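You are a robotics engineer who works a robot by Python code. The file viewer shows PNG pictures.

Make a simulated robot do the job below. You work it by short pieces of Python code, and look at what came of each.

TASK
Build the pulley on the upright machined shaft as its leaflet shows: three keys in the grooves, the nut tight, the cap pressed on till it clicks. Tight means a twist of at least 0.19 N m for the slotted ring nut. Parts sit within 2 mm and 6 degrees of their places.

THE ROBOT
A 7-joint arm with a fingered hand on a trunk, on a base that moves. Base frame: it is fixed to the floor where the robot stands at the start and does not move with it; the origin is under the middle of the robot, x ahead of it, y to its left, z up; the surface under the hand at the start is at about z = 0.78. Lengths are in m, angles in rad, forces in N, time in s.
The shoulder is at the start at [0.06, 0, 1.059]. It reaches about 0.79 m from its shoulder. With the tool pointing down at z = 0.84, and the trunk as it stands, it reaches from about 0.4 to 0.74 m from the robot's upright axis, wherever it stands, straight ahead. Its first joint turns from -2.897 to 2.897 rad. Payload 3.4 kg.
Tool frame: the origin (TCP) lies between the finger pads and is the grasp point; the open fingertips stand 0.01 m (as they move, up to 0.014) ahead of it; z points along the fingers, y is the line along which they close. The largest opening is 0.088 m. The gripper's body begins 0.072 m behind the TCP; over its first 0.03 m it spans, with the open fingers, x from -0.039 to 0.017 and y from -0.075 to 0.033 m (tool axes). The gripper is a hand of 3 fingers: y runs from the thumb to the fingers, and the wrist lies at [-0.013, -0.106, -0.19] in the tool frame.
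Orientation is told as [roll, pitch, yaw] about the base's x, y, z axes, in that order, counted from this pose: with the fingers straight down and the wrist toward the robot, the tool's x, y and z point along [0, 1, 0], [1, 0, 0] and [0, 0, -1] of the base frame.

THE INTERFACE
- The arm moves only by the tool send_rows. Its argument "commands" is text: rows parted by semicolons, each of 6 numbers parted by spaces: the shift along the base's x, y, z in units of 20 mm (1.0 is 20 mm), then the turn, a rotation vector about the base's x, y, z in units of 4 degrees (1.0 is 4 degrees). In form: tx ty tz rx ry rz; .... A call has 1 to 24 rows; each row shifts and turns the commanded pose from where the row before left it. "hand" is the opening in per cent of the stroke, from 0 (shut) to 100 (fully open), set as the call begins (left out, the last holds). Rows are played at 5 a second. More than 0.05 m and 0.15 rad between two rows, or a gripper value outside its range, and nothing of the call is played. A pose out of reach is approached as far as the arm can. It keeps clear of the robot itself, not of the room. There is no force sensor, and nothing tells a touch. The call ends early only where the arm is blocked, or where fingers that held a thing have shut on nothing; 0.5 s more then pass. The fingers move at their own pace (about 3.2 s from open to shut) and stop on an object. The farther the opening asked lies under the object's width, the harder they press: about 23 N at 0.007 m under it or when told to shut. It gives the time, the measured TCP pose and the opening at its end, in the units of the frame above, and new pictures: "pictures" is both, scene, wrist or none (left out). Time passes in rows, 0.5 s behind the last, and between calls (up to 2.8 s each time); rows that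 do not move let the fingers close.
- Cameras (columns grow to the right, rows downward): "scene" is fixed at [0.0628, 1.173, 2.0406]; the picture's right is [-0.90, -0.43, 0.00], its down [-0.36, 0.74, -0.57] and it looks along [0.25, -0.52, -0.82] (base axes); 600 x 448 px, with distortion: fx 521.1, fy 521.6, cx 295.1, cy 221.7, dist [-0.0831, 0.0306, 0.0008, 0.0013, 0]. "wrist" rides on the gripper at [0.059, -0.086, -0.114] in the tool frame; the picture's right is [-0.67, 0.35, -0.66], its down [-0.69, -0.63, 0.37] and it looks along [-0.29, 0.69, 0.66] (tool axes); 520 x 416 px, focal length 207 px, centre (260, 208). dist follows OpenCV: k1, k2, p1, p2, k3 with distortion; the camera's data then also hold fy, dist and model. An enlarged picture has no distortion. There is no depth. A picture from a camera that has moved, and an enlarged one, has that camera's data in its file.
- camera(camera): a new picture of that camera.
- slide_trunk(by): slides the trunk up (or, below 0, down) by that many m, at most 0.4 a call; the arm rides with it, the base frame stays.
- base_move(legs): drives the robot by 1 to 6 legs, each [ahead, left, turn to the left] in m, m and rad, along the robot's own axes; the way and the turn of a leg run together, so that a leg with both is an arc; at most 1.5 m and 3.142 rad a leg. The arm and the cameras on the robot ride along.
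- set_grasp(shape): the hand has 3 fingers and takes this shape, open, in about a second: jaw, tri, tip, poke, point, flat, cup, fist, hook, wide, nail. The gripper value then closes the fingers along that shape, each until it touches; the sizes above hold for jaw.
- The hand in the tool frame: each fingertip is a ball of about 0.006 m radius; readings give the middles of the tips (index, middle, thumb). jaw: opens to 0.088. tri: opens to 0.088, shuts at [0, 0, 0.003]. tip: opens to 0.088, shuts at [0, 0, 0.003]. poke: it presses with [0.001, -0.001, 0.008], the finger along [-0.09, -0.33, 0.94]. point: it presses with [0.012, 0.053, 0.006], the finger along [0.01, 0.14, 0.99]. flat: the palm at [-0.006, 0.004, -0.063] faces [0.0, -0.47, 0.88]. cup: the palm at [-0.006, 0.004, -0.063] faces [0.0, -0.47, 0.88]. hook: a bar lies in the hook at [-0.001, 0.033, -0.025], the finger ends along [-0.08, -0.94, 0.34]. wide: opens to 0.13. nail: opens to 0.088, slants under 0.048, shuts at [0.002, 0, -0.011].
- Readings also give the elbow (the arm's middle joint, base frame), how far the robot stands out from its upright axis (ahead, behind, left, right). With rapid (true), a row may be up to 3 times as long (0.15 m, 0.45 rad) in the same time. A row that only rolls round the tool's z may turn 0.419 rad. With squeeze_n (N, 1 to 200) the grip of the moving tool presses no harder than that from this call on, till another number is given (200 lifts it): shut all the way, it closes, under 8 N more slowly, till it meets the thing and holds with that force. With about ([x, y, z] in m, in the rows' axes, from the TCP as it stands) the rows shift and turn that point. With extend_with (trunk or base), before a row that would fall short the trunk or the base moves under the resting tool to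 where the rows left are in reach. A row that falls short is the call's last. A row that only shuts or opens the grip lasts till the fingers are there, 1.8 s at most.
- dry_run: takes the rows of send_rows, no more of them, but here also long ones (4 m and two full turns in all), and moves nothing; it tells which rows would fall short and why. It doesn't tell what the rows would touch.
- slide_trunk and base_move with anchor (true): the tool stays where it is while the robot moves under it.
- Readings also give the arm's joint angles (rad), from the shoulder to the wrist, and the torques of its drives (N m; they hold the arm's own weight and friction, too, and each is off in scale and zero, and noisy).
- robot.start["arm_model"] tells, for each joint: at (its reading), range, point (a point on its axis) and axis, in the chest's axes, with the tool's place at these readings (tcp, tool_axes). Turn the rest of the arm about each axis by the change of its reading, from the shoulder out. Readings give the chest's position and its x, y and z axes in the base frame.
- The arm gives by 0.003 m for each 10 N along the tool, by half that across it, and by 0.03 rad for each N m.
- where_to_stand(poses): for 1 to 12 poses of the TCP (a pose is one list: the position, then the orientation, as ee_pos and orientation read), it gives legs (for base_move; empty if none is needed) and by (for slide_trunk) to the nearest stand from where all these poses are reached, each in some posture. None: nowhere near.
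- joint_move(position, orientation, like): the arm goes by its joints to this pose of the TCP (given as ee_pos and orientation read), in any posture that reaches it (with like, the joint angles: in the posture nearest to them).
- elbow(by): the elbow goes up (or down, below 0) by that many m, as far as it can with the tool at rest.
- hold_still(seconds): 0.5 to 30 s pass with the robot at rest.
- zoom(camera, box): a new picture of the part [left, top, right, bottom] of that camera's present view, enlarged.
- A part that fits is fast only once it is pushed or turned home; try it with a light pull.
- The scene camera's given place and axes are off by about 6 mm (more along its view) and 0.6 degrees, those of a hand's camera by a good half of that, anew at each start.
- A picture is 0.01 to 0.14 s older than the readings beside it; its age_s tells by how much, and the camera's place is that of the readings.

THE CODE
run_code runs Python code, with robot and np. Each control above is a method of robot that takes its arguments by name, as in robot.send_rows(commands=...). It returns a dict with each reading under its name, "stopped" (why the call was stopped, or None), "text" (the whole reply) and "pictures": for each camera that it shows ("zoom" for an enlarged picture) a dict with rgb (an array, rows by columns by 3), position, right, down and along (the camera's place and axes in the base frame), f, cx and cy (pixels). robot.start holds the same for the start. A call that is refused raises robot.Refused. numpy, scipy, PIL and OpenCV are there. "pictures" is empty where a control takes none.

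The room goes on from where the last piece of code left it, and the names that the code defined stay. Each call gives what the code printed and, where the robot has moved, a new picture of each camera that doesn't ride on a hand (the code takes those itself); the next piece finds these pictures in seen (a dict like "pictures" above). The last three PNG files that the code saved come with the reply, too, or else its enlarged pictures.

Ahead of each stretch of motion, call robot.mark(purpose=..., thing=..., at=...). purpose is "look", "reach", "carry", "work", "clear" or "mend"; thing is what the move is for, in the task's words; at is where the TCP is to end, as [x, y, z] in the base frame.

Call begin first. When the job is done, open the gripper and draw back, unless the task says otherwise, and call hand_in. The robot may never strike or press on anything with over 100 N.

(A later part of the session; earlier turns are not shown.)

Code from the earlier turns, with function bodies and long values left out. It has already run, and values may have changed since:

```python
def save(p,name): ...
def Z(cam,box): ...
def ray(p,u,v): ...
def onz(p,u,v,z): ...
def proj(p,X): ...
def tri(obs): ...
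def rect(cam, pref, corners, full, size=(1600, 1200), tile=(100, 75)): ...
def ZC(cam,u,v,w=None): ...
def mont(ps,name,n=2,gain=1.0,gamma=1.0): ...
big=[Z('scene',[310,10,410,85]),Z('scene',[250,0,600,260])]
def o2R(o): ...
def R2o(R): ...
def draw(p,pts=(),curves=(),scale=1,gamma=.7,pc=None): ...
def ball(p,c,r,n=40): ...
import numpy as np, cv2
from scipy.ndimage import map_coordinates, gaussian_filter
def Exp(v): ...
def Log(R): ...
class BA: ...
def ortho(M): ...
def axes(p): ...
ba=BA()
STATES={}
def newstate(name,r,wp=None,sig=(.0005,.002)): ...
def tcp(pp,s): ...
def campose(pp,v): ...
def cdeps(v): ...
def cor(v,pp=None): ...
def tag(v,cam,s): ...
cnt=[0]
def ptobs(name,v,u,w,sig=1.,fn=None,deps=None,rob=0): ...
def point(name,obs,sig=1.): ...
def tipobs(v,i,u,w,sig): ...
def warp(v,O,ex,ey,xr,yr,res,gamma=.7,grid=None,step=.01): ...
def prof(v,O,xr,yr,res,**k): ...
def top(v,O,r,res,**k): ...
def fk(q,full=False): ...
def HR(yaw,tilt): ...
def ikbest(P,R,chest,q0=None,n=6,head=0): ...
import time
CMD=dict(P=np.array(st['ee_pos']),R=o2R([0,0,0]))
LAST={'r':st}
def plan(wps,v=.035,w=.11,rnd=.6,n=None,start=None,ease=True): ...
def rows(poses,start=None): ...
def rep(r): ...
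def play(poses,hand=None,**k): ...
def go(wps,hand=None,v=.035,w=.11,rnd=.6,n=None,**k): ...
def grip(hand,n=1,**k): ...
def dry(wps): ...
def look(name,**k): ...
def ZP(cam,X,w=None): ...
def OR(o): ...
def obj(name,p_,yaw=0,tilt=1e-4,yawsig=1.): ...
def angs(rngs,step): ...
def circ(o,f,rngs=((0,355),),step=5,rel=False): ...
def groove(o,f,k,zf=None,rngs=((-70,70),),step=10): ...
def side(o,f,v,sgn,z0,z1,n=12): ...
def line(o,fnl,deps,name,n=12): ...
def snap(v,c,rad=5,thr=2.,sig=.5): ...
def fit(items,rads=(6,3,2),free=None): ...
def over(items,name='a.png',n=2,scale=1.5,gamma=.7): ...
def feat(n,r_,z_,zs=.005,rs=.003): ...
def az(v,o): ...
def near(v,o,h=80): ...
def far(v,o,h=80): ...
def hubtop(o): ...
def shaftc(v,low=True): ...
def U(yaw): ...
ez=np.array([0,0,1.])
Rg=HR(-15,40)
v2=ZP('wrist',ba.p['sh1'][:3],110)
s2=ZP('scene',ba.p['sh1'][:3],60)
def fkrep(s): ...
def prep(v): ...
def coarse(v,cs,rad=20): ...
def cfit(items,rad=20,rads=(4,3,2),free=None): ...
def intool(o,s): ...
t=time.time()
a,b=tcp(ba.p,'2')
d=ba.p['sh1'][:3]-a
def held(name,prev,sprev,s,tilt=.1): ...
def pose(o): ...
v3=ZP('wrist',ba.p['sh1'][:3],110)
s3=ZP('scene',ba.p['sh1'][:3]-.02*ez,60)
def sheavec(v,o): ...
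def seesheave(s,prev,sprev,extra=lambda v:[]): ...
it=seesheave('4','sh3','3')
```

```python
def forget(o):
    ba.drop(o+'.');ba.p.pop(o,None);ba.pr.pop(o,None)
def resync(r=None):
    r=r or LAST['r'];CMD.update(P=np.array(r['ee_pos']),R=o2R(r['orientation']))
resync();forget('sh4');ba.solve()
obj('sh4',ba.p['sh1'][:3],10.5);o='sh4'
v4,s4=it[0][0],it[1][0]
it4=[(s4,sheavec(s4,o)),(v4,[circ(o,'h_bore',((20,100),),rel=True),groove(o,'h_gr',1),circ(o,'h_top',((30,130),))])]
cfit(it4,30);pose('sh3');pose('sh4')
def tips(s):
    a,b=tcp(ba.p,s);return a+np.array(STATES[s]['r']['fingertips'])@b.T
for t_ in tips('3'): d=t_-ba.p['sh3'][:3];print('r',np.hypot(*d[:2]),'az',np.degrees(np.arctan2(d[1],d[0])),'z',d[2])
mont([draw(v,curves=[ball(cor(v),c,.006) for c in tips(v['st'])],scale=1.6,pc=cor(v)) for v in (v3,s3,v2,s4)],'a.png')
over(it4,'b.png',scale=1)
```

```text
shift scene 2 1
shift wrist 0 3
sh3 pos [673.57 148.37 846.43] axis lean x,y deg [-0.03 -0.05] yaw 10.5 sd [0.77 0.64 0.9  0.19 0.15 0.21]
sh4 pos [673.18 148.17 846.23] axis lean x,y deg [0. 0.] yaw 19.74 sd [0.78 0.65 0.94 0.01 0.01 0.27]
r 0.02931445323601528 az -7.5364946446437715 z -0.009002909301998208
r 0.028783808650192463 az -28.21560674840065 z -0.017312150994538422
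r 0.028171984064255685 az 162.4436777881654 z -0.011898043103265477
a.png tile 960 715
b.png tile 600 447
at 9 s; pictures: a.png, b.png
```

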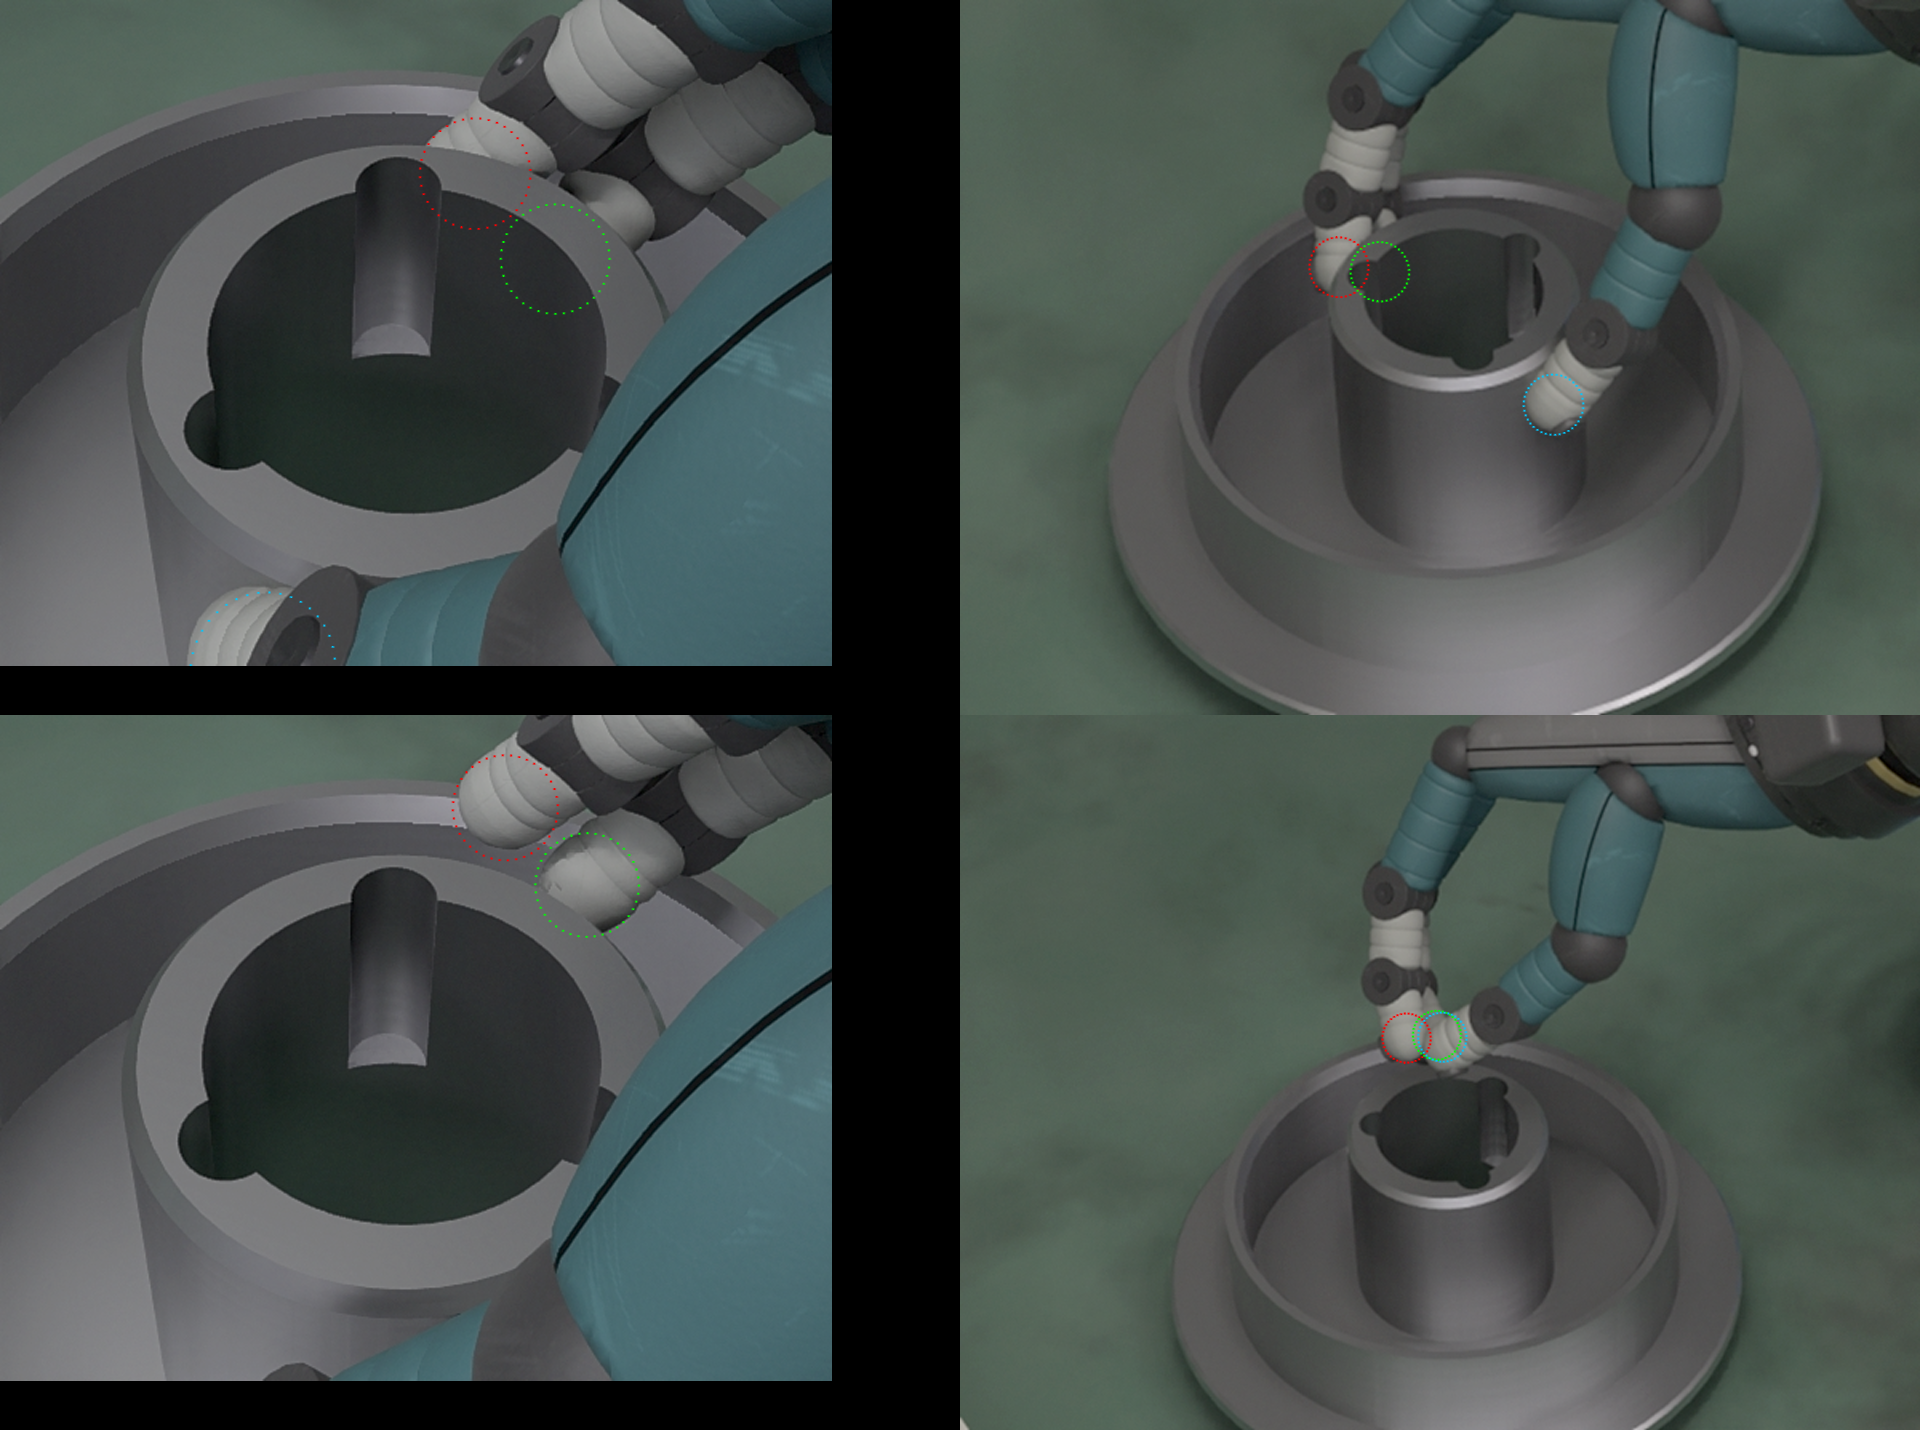

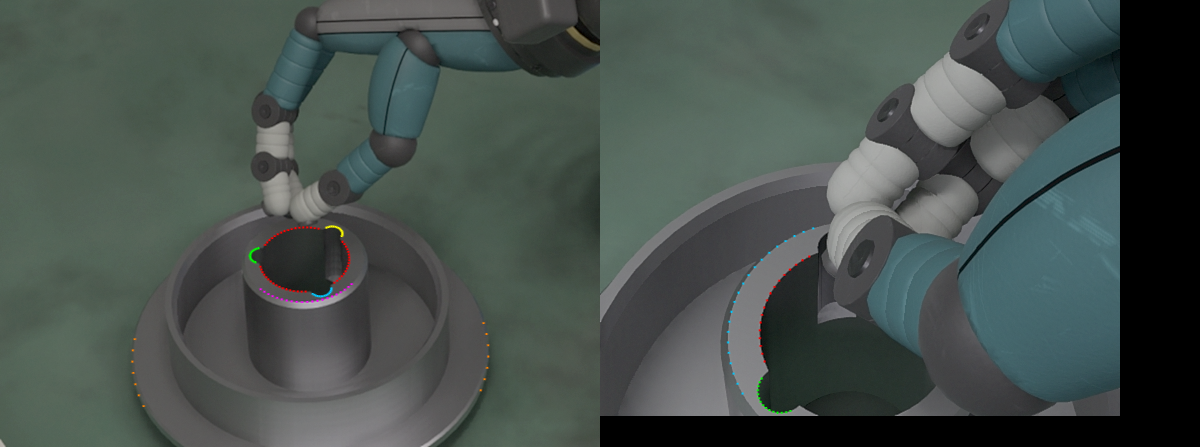

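```python
def jac(q):
    a,b=fk(q);J=[]
    for i in range(7):
        qq=np.array(q,float);qq[i]+=1e-5;a2,b2=fk(qq);J.append(np.r_[a2-a,Log(b2@b.T)]/1e-5)
    return np.array(J)
def dforce(r1,r0):
    J=jac(np.array(r1['joint angles']))[:,:3];d=np.array(r1['joint torques'])-np.array(r0['joint torques']);w=1/np.array([.3,.5,.3,.25,.12,.1,.05])
    F=-np.linalg.lstsq(J*w[:,None],d*w,rcond=None)[0];return np.round(F,1)
print(dforce(STATES['3']['r'],STATES['2']['r']),dforce(STATES['4']['r'],STATES['2']['r']))
print(jac(np.array(STATES['3']['r']['joint angles']))[:,:3])
for k in range(3):
    r=robot.camera(camera='wrist');print({k:v for k,v in r.items() if k not in('pictures',)})
print(STATES['3']['r']['text'])
```

```text
[3.7 0.7 0.5] [ 1.6  1.1 -1. ]
[[ 0.146  -0.6142 -0.0006]
 [-0.2112  0.069  -0.5389]
 [-0.0031  0.4609  0.2951]
 [-0.3723  0.1967 -0.3181]
 [ 0.0122  0.0063  0.0169]
 [-0.1635  0.1219 -0.0755]
 [ 0.0144  0.0144  0.0251]]
{'stopped': None, 'text': 'taken', 'taken': ''}
{'stopped': None, 'text': 'taken', 'taken': ''}
{'stopped': None, 'text': 'taken', 'taken': ''}
time: 8.0
ee_pos: [0.675, 0.1473, 0.8369]
orientation: [0.704, -0.003, -0.265]
grip_width: 0.0401
shape: jaw
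fingertips: [[0.0041, 0.0277, 0.0031], [-0.0092, 0.0267, 0.0027], [0.0001, -0.0295, 0.0033]]
joint angles: [0.314, 1.112, 0.614, 1.37, 0.298, -0.054, -0.038]
joint torques: [-0.28, -12.09, 2.8, -2.74, -0.04, 0.13, -0.09]
elbow: [0.2998, -0.0572, 1.1507]
joints allow a turn about the tool's z of: [1.222, -1.222]
trunk travel left (down, up): [-0.532, 0.058]
robot x, y, heading: [0.0015, -0.0008, 0.005]
stands out: [0.723, 0.245, 0.25, 0.236]
chest position: [-0.0001, 0.0005, 1.0593]
chest axes: [[1.0, 0.0, -0.0002], [0.0, 1.0, -0.0005], [0.0002, 0.0005, 1.0]]
at 10 s; pictures: none, as the robot has not moved
```

```python
Rg=HR(-6,32);G=ba.p['sh4'][:3]-.022*ez-.0006*U(-6)+.0005*Rg[:,1]
robot.mark(purpose='mend',thing='sliding pulley half (sheave)',at=G.tolist())
p1=plan([(G+.044*ez,Rg)],n=10);p2=plan([(G,Rg)],v=.014,start=dict(P=p1[-1][0],R=Rg))
r=play(p1+p2,hand=78)
look('5');v5=ZP('wrist',ba.p['sh4'][:3],130);s5=ZP('scene',ba.p['sh4'][:3],70)
it=[(v5,[circ('sh4','h_bore',((20,100),(290,340)),rel=True),groove('sh4','h_gr',0),groove('sh4','h_gr',1),circ('sh4','h_top',((90,160),))])]
cfit(it,30);over(it+[(s5,hubtop('sh4'))],scale=1.2)
a,b=tcp(ba.p,'5');d=ba.p['sh4'][:3]-a;print('hub-tcp lateral',d@U(-6),'along y',d@b[:,1],'z',d[2]);ba.show('st_5','wrist')
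```

```text
t 13.2 pos [0.6725, 0.1474, 0.8241] ori [32.1 -0.3 -6.1] err mm [-1.1 -0.1 -0.1] deg [ 0.11 -0.3  -0.13] grip 0.0694 stop None
   tips [[0.0051, 0.0403, 0.0044], [-0.0092, 0.04, 0.003], [-0.0005, -0.041, 0.002]] q [0.209, 1.119, 0.487, 1.246, 0.255, 0.119, -0.091] tq [-0.41, -12.97, 2.27, -4.61, 0.1, -0.37, 0.02]
shift wrist -2 1
a.png tile 720 536
hub-tcp lateral 0.0007722897705180564 along y -2.964214092970394e-05 z 0.022739605880143343
st_5 [ 0.49  0.12 -0.24  0.05  0.79 -0.17] +- [0.28 0.3  0.35 1.93 1.84 1.85]
wrist [ 0.59  4.04 -1.17 -3.84 -0.53 -0.24] +- [0.78 0.76 0.69 1.67 1.65 2.3 ]
at 13 s; pictures: scene, a.png
```

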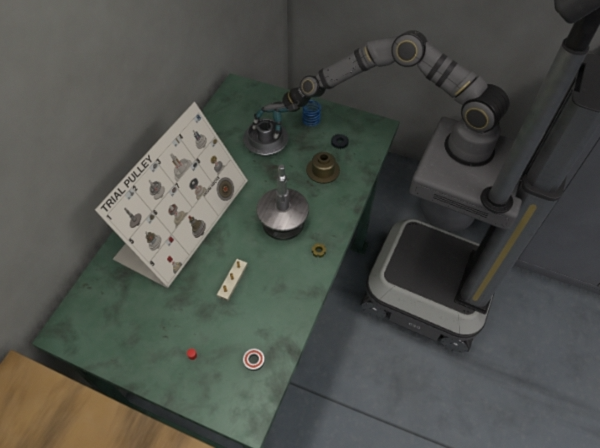

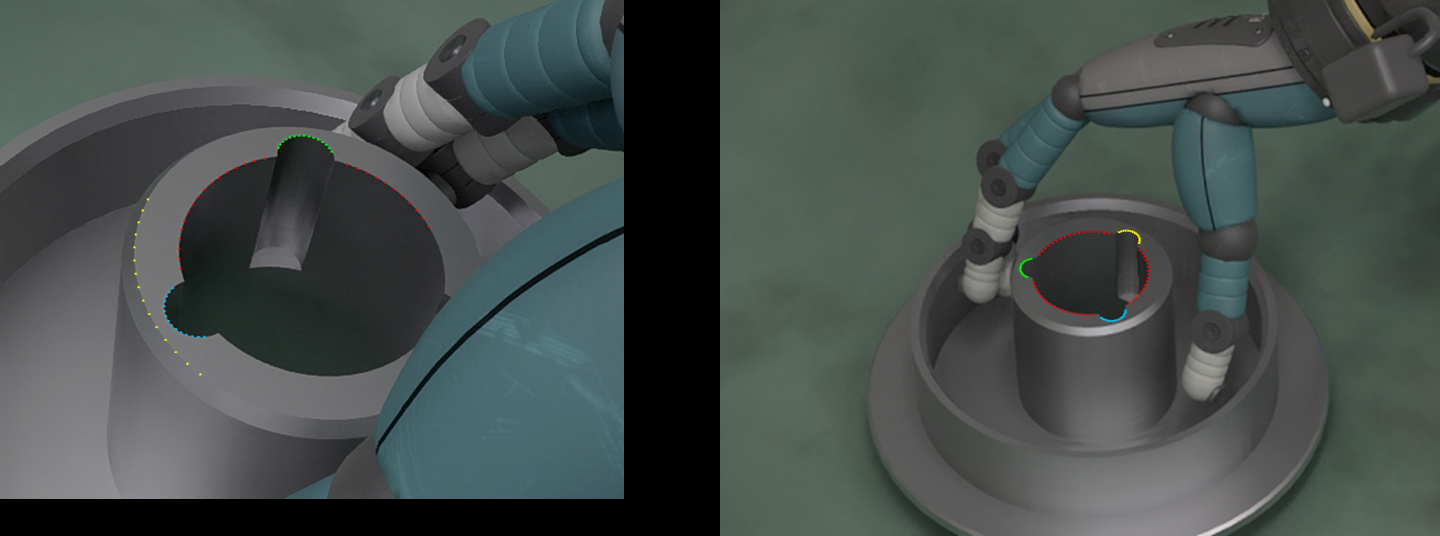

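```python
r6=grip(0,n=6,squeeze_n=200)
robot.mark(purpose='carry',thing='sliding pulley half (sheave)',at=[.473,.414,.907])
r=go([(CMD['P']+.007*ez,None)],n=4)
print(dforce(r6,STATES['5']['r']),dforce(r,STATES['5']['r']))
def seesheave(s,prev,sprev):
    look(s);o='sh'+s;held(o,prev,sprev,s)
    v=ZP('wrist',ba.p[o][:3],130);sc=ZP('scene',ba.p[o][:3]-.02*ez,75)
    it=[(v,[circ(o,'h_bore',((20,100),(285,340)),rel=True),groove(o,'h_gr',0),groove(o,'h_gr',1),circ(o,'h_top',((70,150),),rel=True)]),(sc,sheavec(sc,o))]
    cfit(it,36);pose(o);t_,R_=intool(o,s);print('in tool',t_*1000,R_[:,2]);return it
print(intool('sh4','5'))
it=seesheave('6','sh4','5');over(it,scale=1.2)
```

```text
t 15.8 pos [0.674, 0.1474, 0.8233] ori [32.1 -0.1 -6.1] err mm [ 0.4 -0.1 -0.9] deg [ 0.13 -0.13 -0.13] grip 0.0394 stop None
   tips [[0.0053, 0.0273, 0.003], [-0.0087, 0.0268, 0.003], [0.0013, -0.0293, 0.0025]] q [0.206, 1.121, 0.483, 1.244, 0.257, 0.12, -0.087] tq [-0.04, -13.96, 2.87, -4.09, 0.08, -0.31, -0.06]
t 16.7 pos [0.674, 0.149, 0.8249] ori [32.   0.3 -6.1] err mm [ 0.4  1.5 -6.3] deg [ 0.06  0.34 -0.07] grip 0.0379 stop None
   tips [[0.0053, 0.0273, 0.003], [-0.0093, 0.0269, 0.0042], [-0.0017, -0.0296, 0.0014]] q [0.199, 1.108, 0.475, 1.248, 0.26, 0.129, -0.079] tq [0.29, -22.33, 5.18, -9.18, 0.51, -1.39, 0.22]
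[ 2.3  0.8 -2. ] [  3.    2.2 -16.3]
(array([ 0.0128, -0.    , -0.0188]), array([[ 0.3676,  0.7621,  0.533 ],
       [ 0.8996, -0.4368,  0.004 ],
       [ 0.2359,  0.478 , -0.8461]]))
shift wrist 3 8
shift scene 4 1
sh6 pos [672.86 148.8  846.93] axis lean x,y deg [0.01 0.05] yaw 22.26 sd [0.76 0.62 0.92 0.22 0.16 0.21]
in tool [ 11.4975  -0.9868 -18.9315] [ 0.5319 -0.0029 -0.8468]
a.png tile 720 536
at 17 s; pictures: scene, a.png
```

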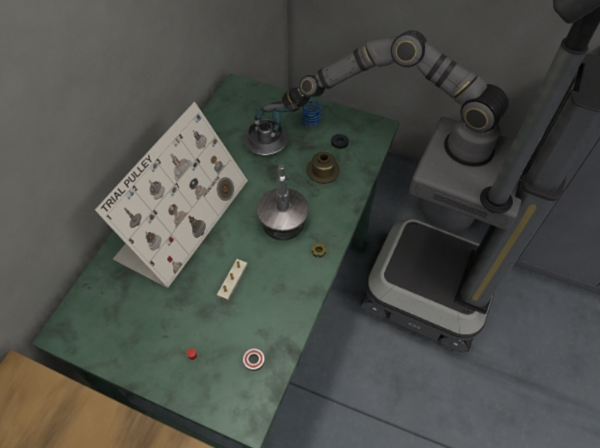

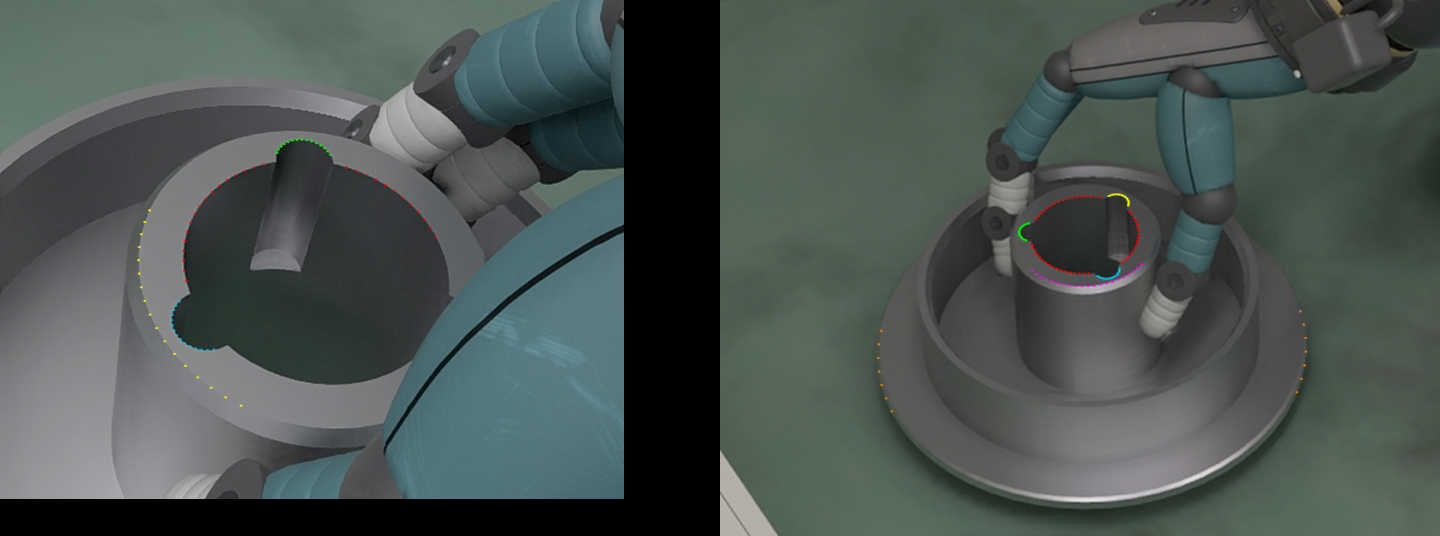

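```python
r=go([(CMD['P']+.008*ez,None)],n=6)
print(dforce(r,STATES['5']['r']))
it=seesheave('7','sh6','6');over(it,scale=1.2)
```

```text
t 18.4 pos [0.6741, 0.1488, 0.8342] ori [32.1 -0.1 -6.1] err mm [ 0.5  1.3 -5. ] deg [ 0.14 -0.07 -0.07] grip 0.0363 stop None
   tips [[0.005, 0.0259, 0.0031], [-0.0102, 0.0278, 0.004], [-0.0034, -0.0282, 0.0015]] q [0.201, 1.086, 0.473, 1.26, 0.264, 0.134, -0.073] tq [-0.05, -23.39, 5.93, -10.53, 0.72, -1.58, 0.34]
[  2.3   1.5 -18.8]
shift wrist 10 36
shift scene 5 11
sh7 pos [672.6  145.98 847.88] axis lean x,y deg [-1.27 -1.78] yaw 28.74 sd [0.76 0.62 0.92 0.22 0.17 0.27]
in tool [  4.7627  -1.1718 -13.3003] [ 0.5038 -0.0181 -0.8636]
a.png tile 720 536
at 18 s; pictures: scene, a.png
```

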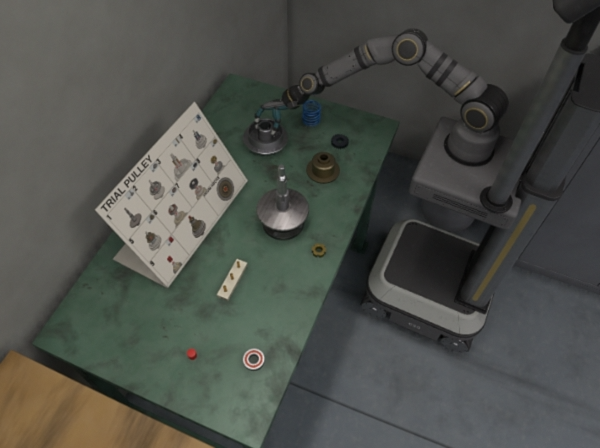

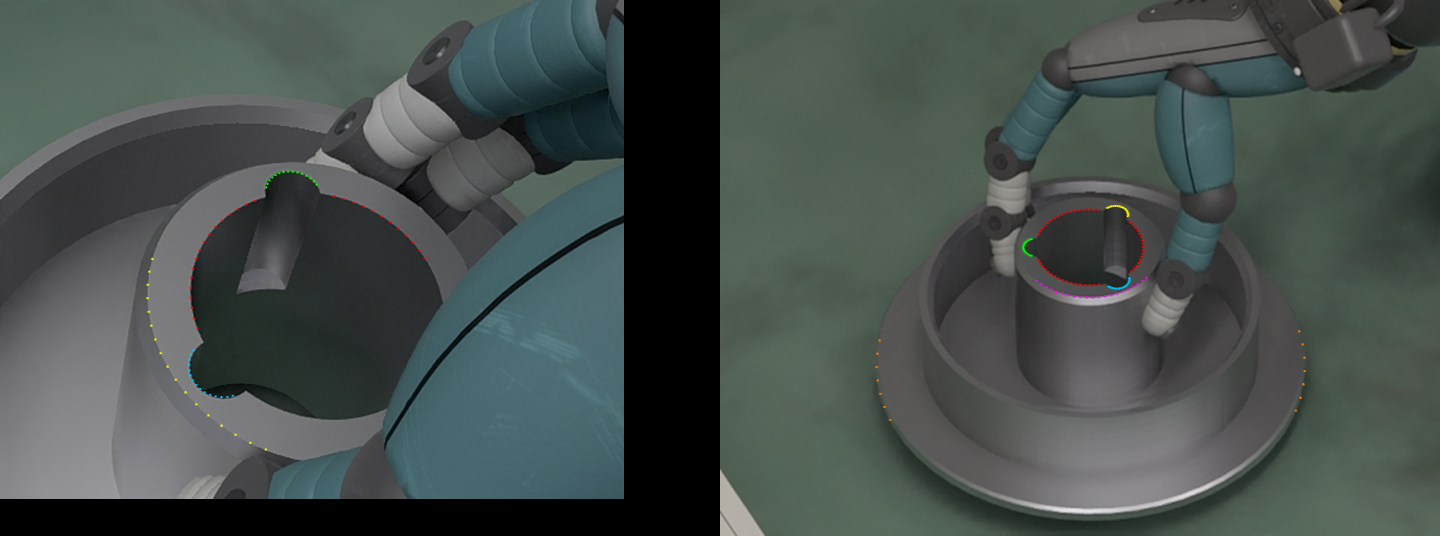

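```python
r=robot.hold_still(seconds=.5);rep(r)
print(dforce(r,STATES['5']['r']))
it=seesheave('8','sh7','7')
sA=ZP('scene',tcp(ba.p,'8')[0]+[-.02,-.02,.04],60);sB=ZP('scene',ba.p['sh8'][:3]-.04*ez,55);vA=tag(ZC('wrist',290,250,200),'wrist','8')
mont([sA,sB,vA,it[0][0]],'a.png',gamma=.6)
```

```text
t 18.9 pos [0.6741, 0.149, 0.8341] ori [32.1 -0.1 -6.1] err mm [ 0.5  1.5 -5.1] deg [ 0.14 -0.07 -0.07] grip 0.0363 stop None
   tips [[0.005, 0.0259, 0.0031], [-0.0102, 0.0278, 0.004], [-0.0034, -0.0282, 0.0015]] q [0.199, 1.086, 0.473, 1.258, 0.264, 0.136, -0.072] tq [0.34, -23.19, 6.06, -10.19, 0.67, -1.63, 0.28]
[  2.3   1.8 -18.3]
shift wrist -1 0
shift scene 0 1
sh8 pos [672.7  146.31 847.75] axis lean x,y deg [-1.35 -1.48] yaw 29.22 sd [0.75 0.62 0.91 0.22 0.17 0.21]
in tool [  4.7906  -1.1348 -13.1673] [ 0.5078 -0.0208 -0.8612]
a.png tile 600 447
at 19 s; pictures: scene, a.png
```

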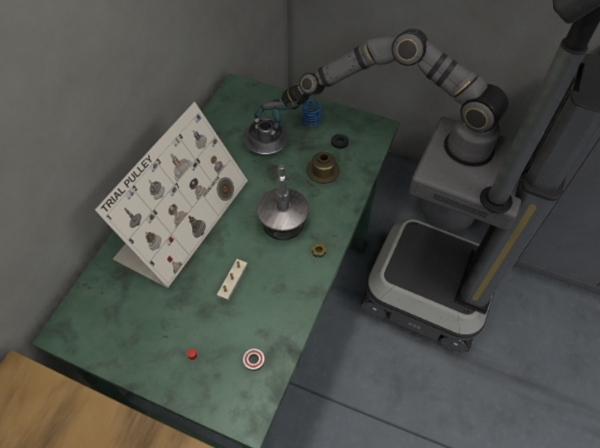

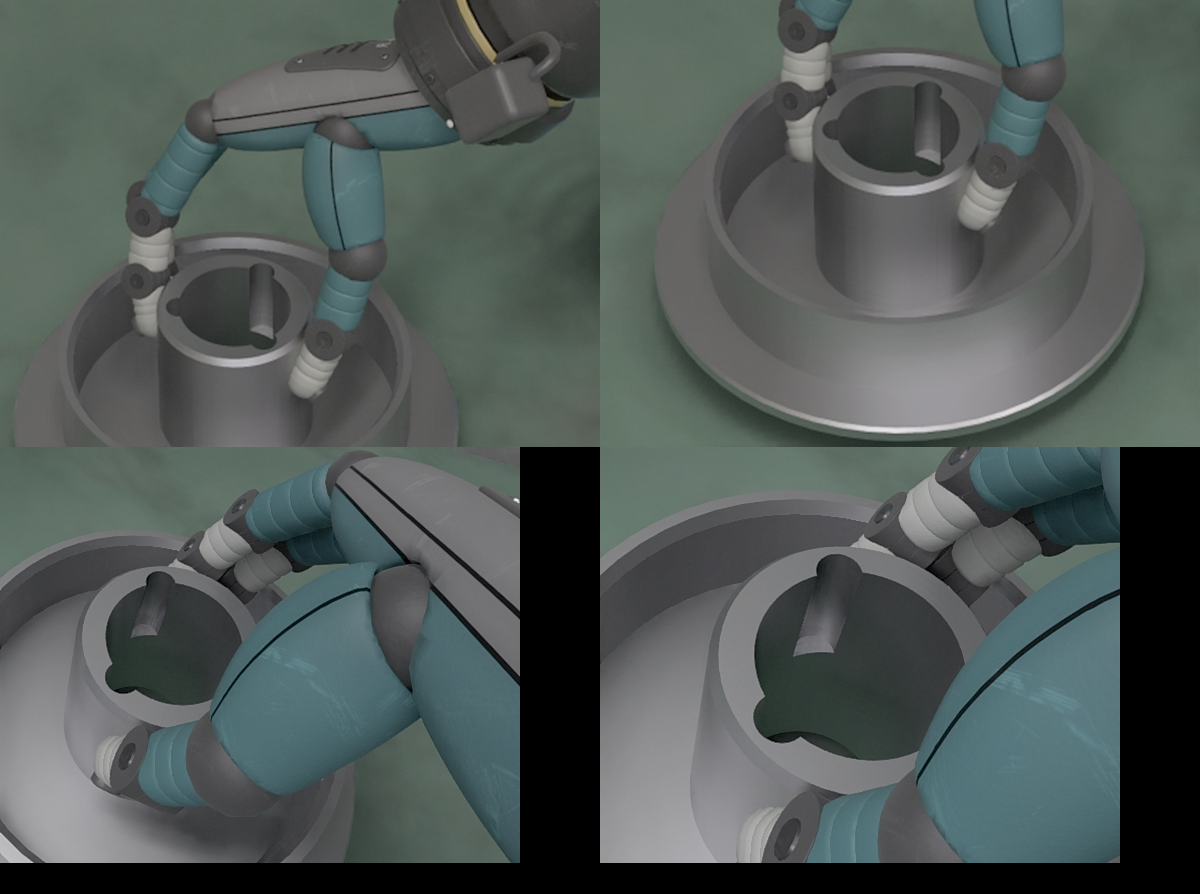

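```python
def toolpt(s,obs):
    X,e=tri([(cor(v),u,w) for v,u,w in obs]);a,b=tcp(ba.p,s);return np.round(b.T@(X-a)*1000,1),round(e[0]*1000,1)
def onx(v,u,w,x):
    a,b=tcp(ba.p,v['st']);o,d=ray(cor(v),u,w);o=b.T@(o-a);d=b.T@d;return np.round((o+d*(x-o[0])/d[0])*1000,1)
for n,o in dict(iPIPcap=[(sA,142,217),(vA,283,464-447)],iDIPcap=[(sA,137,281),(vA,190,551-447)],tIPcap=[(sA,324,342),(vA,127,752-447)],tMCP=[(sA,358,256),(vA,205,752-447)],tbase=[(sA,336,137),(vA,385,600-447)]).items(): print(n,toolpt('8',o))
print('iPIP',toolpt('8',[(sA,142,217),(it[0][0],360,464-447)]))
for n,(u,w,x) in dict(iMCP=(203,120,.005),iPIP=(142,217,.012),iDIP=(137,281,.011)).items(): print(n,onx(sA,u,w,x))
a,b=tcp(ba.p,'8')
im1=warp(sA,a+b[:,0]*.008,-b[:,1],-b[:,2],(-.06,.11),(-.02,.13),.0002,grid=True,gamma=.6)
a,b=tcp(ba.p,'0');tag(big[0],'scene','0')
im2=warp(big[0],a+b[:,0]*.008,-b[:,1],-b[:,2],(-.06,.11),(-.02,.13),.0002,grid=True,gamma=.6)
mont([im1,im2],'a.png')
vB=tag(ZC('wrist',370,280,300),'wrist','8');sC=tag(ZC('scene',300,110,130),'scene','8');mont([draw(vB,scale=1.5),draw(sC,scale=1.5)],'b.png')
```

```text
iPIPcap (array([ 15.8,  37.6, -38.1]), 8.1)
iDIPcap (array([10.3, 32. , -8.2]), 0.6)
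tIPcap (array([  4.2, -34.5, -14.7]), 0.6)
tMCP (array([  9.2, -40.8, -47. ]), 0.2)
tbase (array([ 13.6, -23.9, -80.6]), 0.2)
iPIP (array([ 12.1,  35.4, -29.1]), 0.7)
iMCP [  5.   27.5 -65.3]
iPIP [ 12.   35.9 -29.6]
iDIP [11.  32.1 -8.9]
a.png tile 850 750
b.png tile 900 670
at 19 s; pictures: a.png, b.png
```

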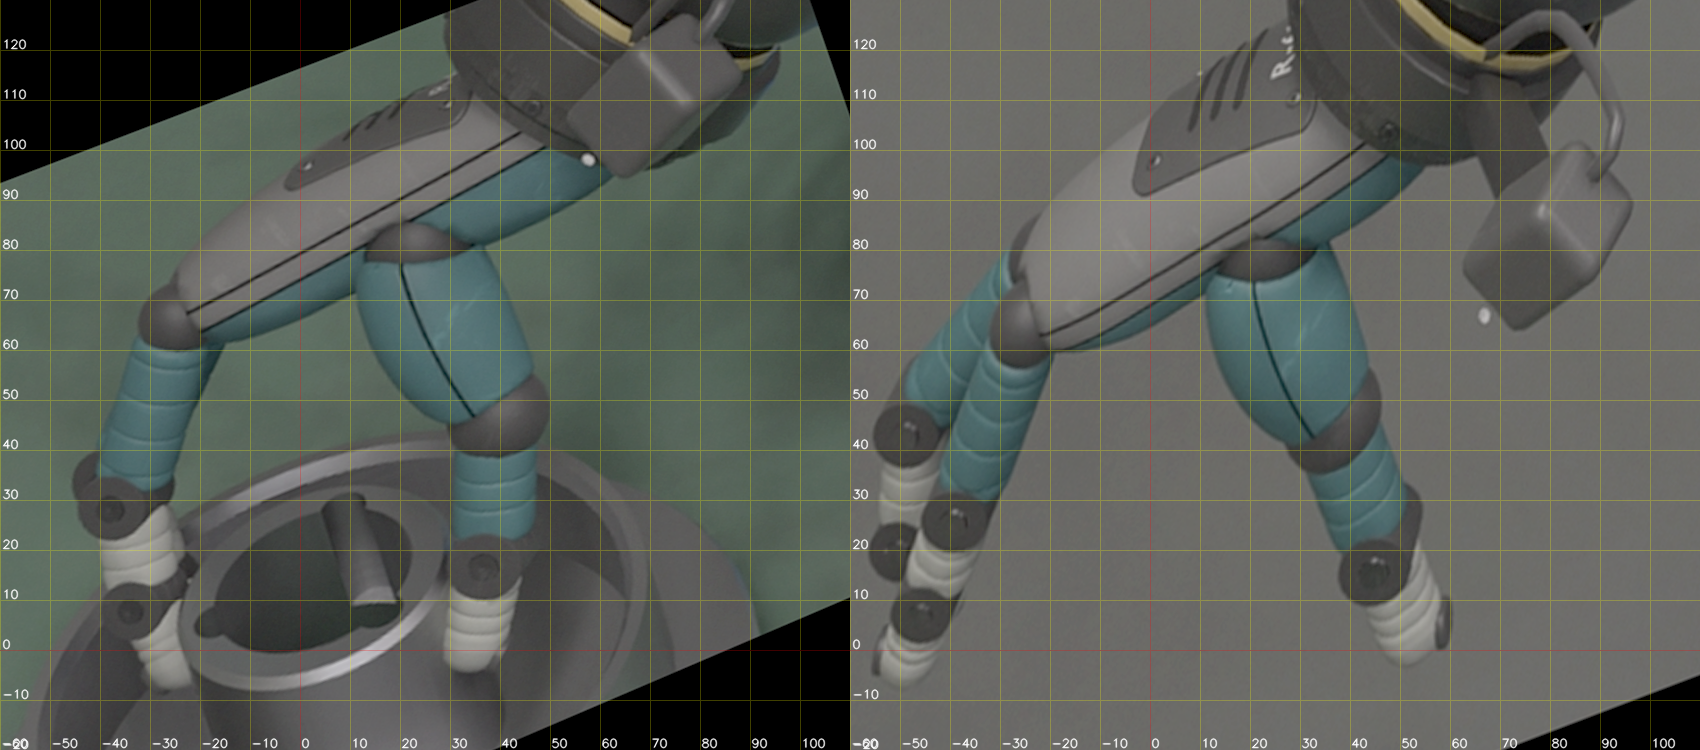

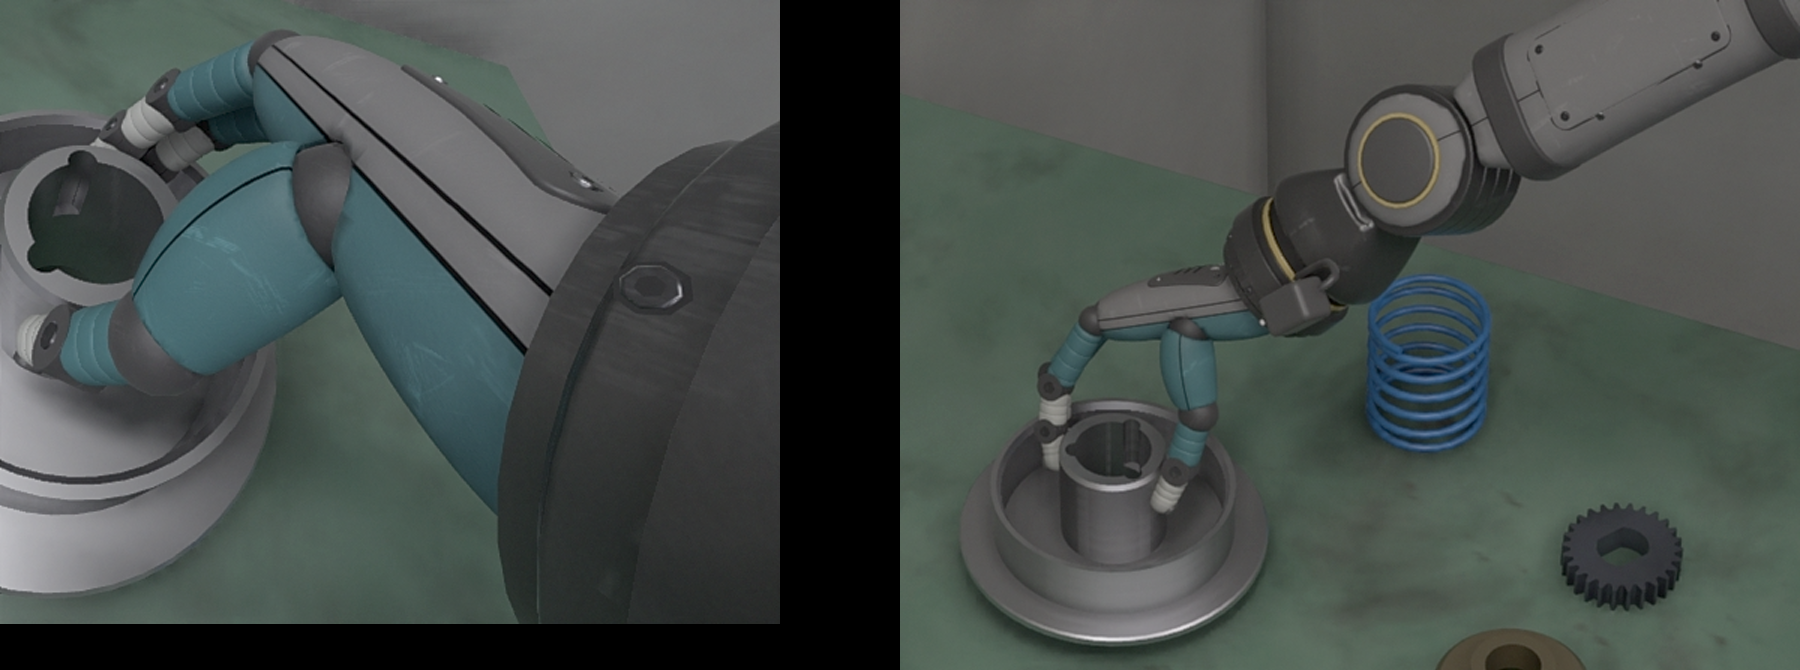

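```python
for s in '678':
    o='sh'+s;print(s,[ (round(np.hypot(*d[:2])*1000,1),round(np.degrees(np.arctan2(d[1],d[0]))),round(d[2]*1000,1)) for d in (tips(s)-ba.p[o][:3])@Exp([*ba.p[o][3:5],0])])
robot.mark(purpose='mend',thing='sliding pulley half (sheave)',at=[.673,.147,.814])
r=go([(CMD['P']+.002*ez,None)],hand=80,n=2)
r=robot.set_grasp(shape='wide');rep(r)
look('9');obj('sh9',ba.p['sh8'][:3]+[0.001,0.001,-.0014],29)
v9=ZP('wrist',ba.p['sh9'][:3],130);s9=ZP('scene',ba.p['sh9'][:3],75);v9b=ZP('wrist',ba.p['sh9'][:3]-.03*ez,260)
o='sh9';it=[(v9,[circ(o,'h_bore',((20,100),(285,340)),rel=True),groove(o,'h_gr',0),groove(o,'h_gr',1),circ(o,'h_top',((70,150),),rel=True)]),(s9,sheavec(s9,o))]
cfit(it,30);pose(o)
feat('h_rim',58,-24);feat('h_rimi',54,-25.5);feat('h_floor',54,-51)
over(it+[(v9b,[circ(o,'h_rim'),circ(o,'h_rimi'),circ(o,'h_floor')])],scale=1.4)
```

```text
6 [(np.float64(28.9), 7, np.float64(-22.0)), (np.float64(28.3), -17, np.float64(-30.7)), (np.float64(28.7), 175, np.float64(-24.2))]
7 [(np.float64(28.1), 11, np.float64(-14.6)), (np.float64(28.9), -15, np.float64(-23.0)), (np.float64(27.3), 173, np.float64(-16.4))]
8 [(np.float64(28.0), 11, np.float64(-14.5)), (np.float64(28.8), -15, np.float64(-23.0)), (np.float64(27.4), 173, np.float64(-16.2))]
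t 20.0 pos [0.6736, 0.1477, 0.8401] ori [32.1 -0.2 -6.1] err mm [-0.   0.2 -1.1] deg [ 0.12 -0.19 -0.07] grip 0.0695 stop None
   tips [[0.0047, 0.0426, 0.0033], [-0.0091, 0.0402, 0.0048], [-0.002, -0.0413, 0.003]] q [0.201, 1.07, 0.471, 1.265, 0.265, 0.143, -0.068] tq [-0.19, -13.53, 2.42, -4.47, 0.1, -0.37, -0.02]
t 20.9 pos [0.6734, 0.1478, 0.8399] ori [32.1 -0.2 -6.1] err mm [-0.2  0.3 -1.3] deg [ 0.12 -0.19 -0.07] grip 0.1263 stop None
   tips [[0.0046, 0.0706, -0.0112], [-0.0089, 0.0679, -0.0075], [-0.0005, -0.0698, -0.0111]] q [0.201, 1.07, 0.471, 1.265, 0.265, 0.143, -0.068] tq [-0.07, -13.89, 2.49, -4.6, 0.09, -0.38, -0.03]
shift wrist -2 -2
shift scene -1 0
sh9 pos [674.08 147.48 846.46] axis lean x,y deg [0. 0.] yaw 29.56 sd [0.75 0.61 0.91 0.01 0.01 0.21]
a.png tile 840 626
at 21 s; pictures: scene, a.png
```

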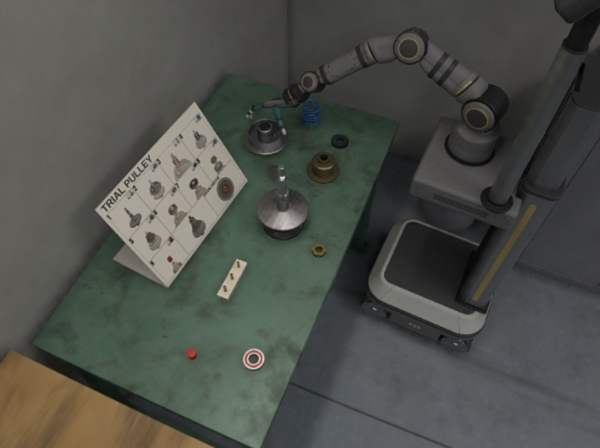

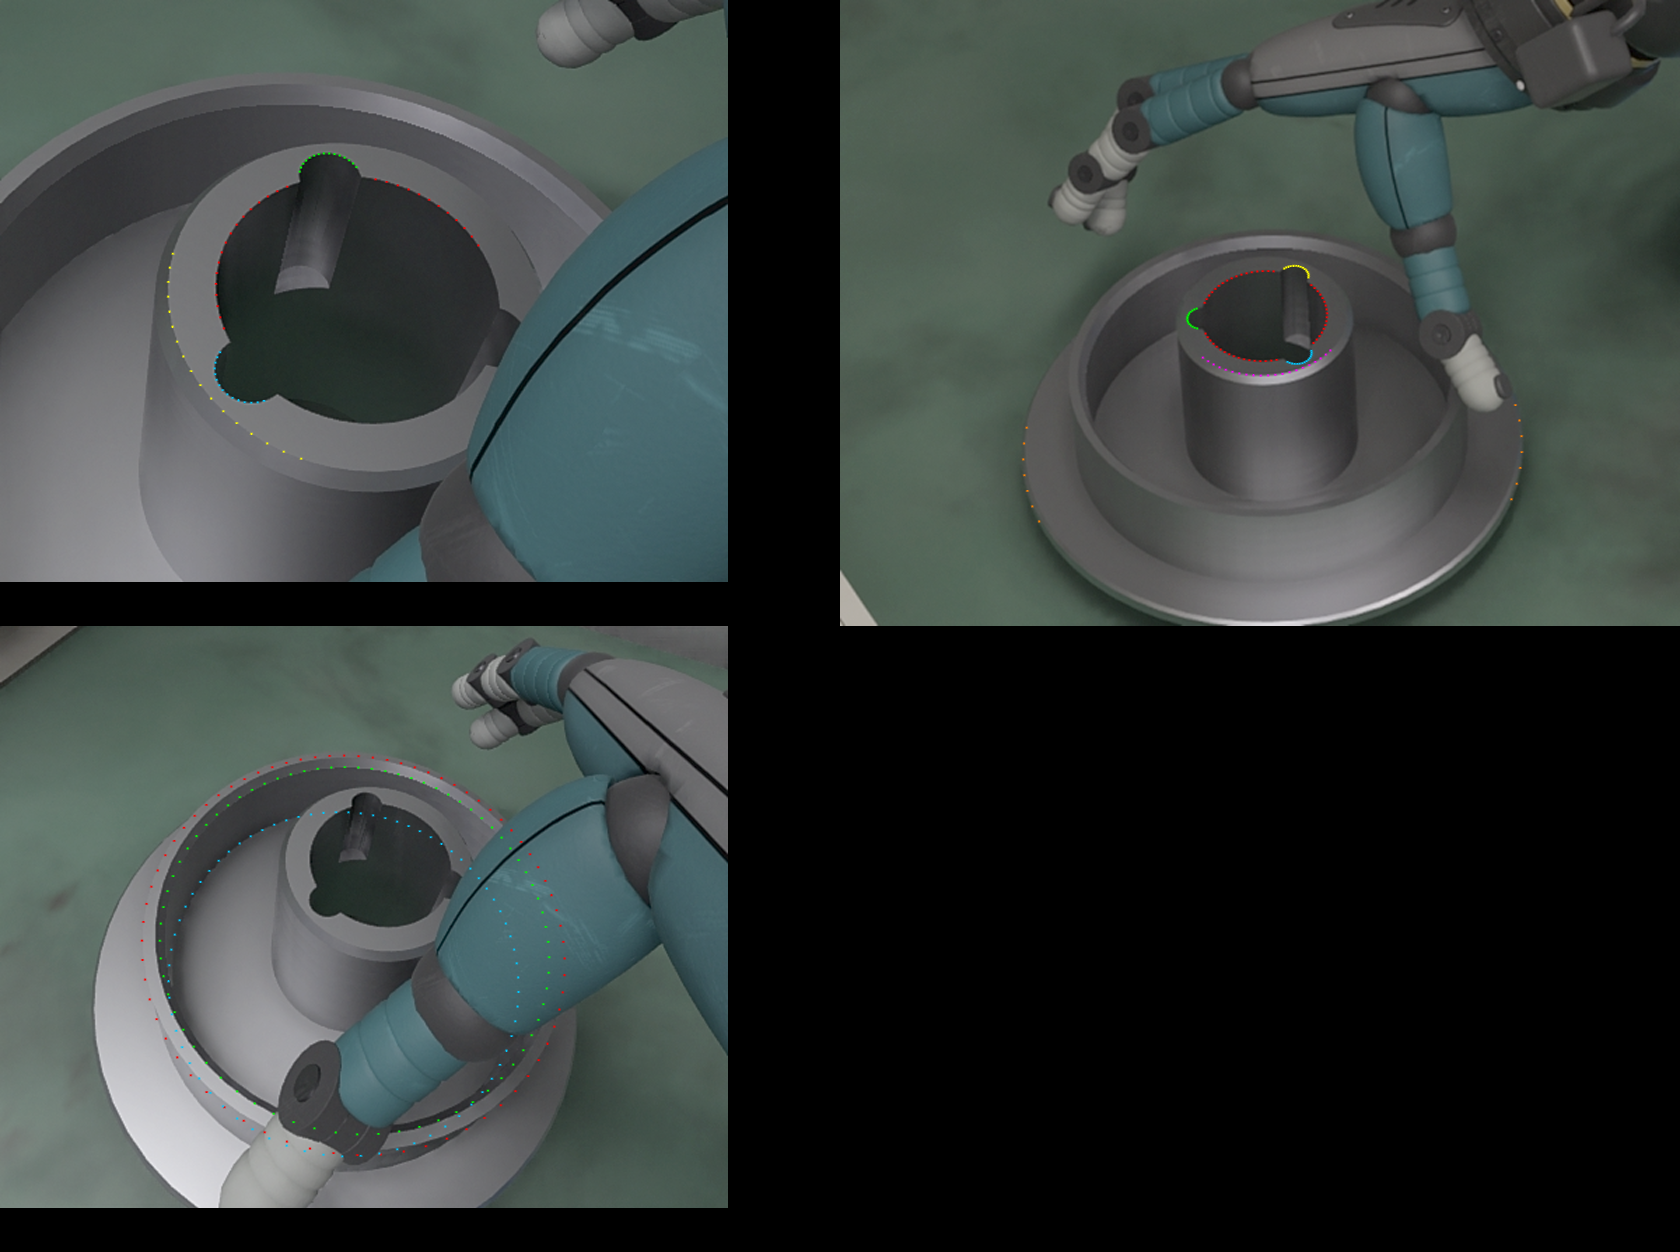

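```python
G=ba.p['sh9'][:3]-.032*ez-.0002*U(-6)+.0003*Rg[:,1]
p1=plan([(G+.022*ez,Rg)],n=7);p2=plan([(G,Rg)],n=3,start=dict(P=p1[-1][0],R=Rg))
r=play(p1+p2,hand=58)
look('10');o='sh9';v=ZP('wrist',ba.p[o][:3],140);s_=ZP('scene',ba.p[o][:3],70)
it=[(v,[circ(o,'h_bore',((20,100),(285,340)),rel=True),groove(o,'h_gr',0),groove(o,'h_gr',1),circ(o,'h_top',((70,150),),rel=True)])]
cfit(it,30);over(it+[(s_,[])],scale=1.4)
def tiprel(s,o): print(s,[ (round(float(np.hypot(*d[:2]))*1000,1),round(np.degrees(np.arctan2(d[1],d[0]))),round(float(d[2])*1000,1)) for d in (tips(s)-ba.p[o][:3])@Exp([*ba.p[o][3:5],0])])
tiprel('10',o)
```

```text
t 24.5 pos [0.6725, 0.1493, 0.8159] ori [32.  -0.6 -5.8] err mm [-1.9  2.   1.4] deg [-0.03 -0.57  0.16] grip 0.0732 stop None
   tips [[0.0054, 0.044, 0.0032], [-0.0088, 0.0396, 0.0037], [-0.0006, -0.0439, 0.0034]] q [0.211, 1.143, 0.499, 1.241, 0.246, 0.099, -0.103] tq [1.78, -12.07, 0.66, -5.27, 0.04, -0.85, 0.04]
shift wrist 2 0
a.png tile 840 626
10 [(43.0, 5, -30.0), (38.1, -11, -38.0), (45.8, 170, -34.5)]
at 25 s; pictures: scene, a.png
```

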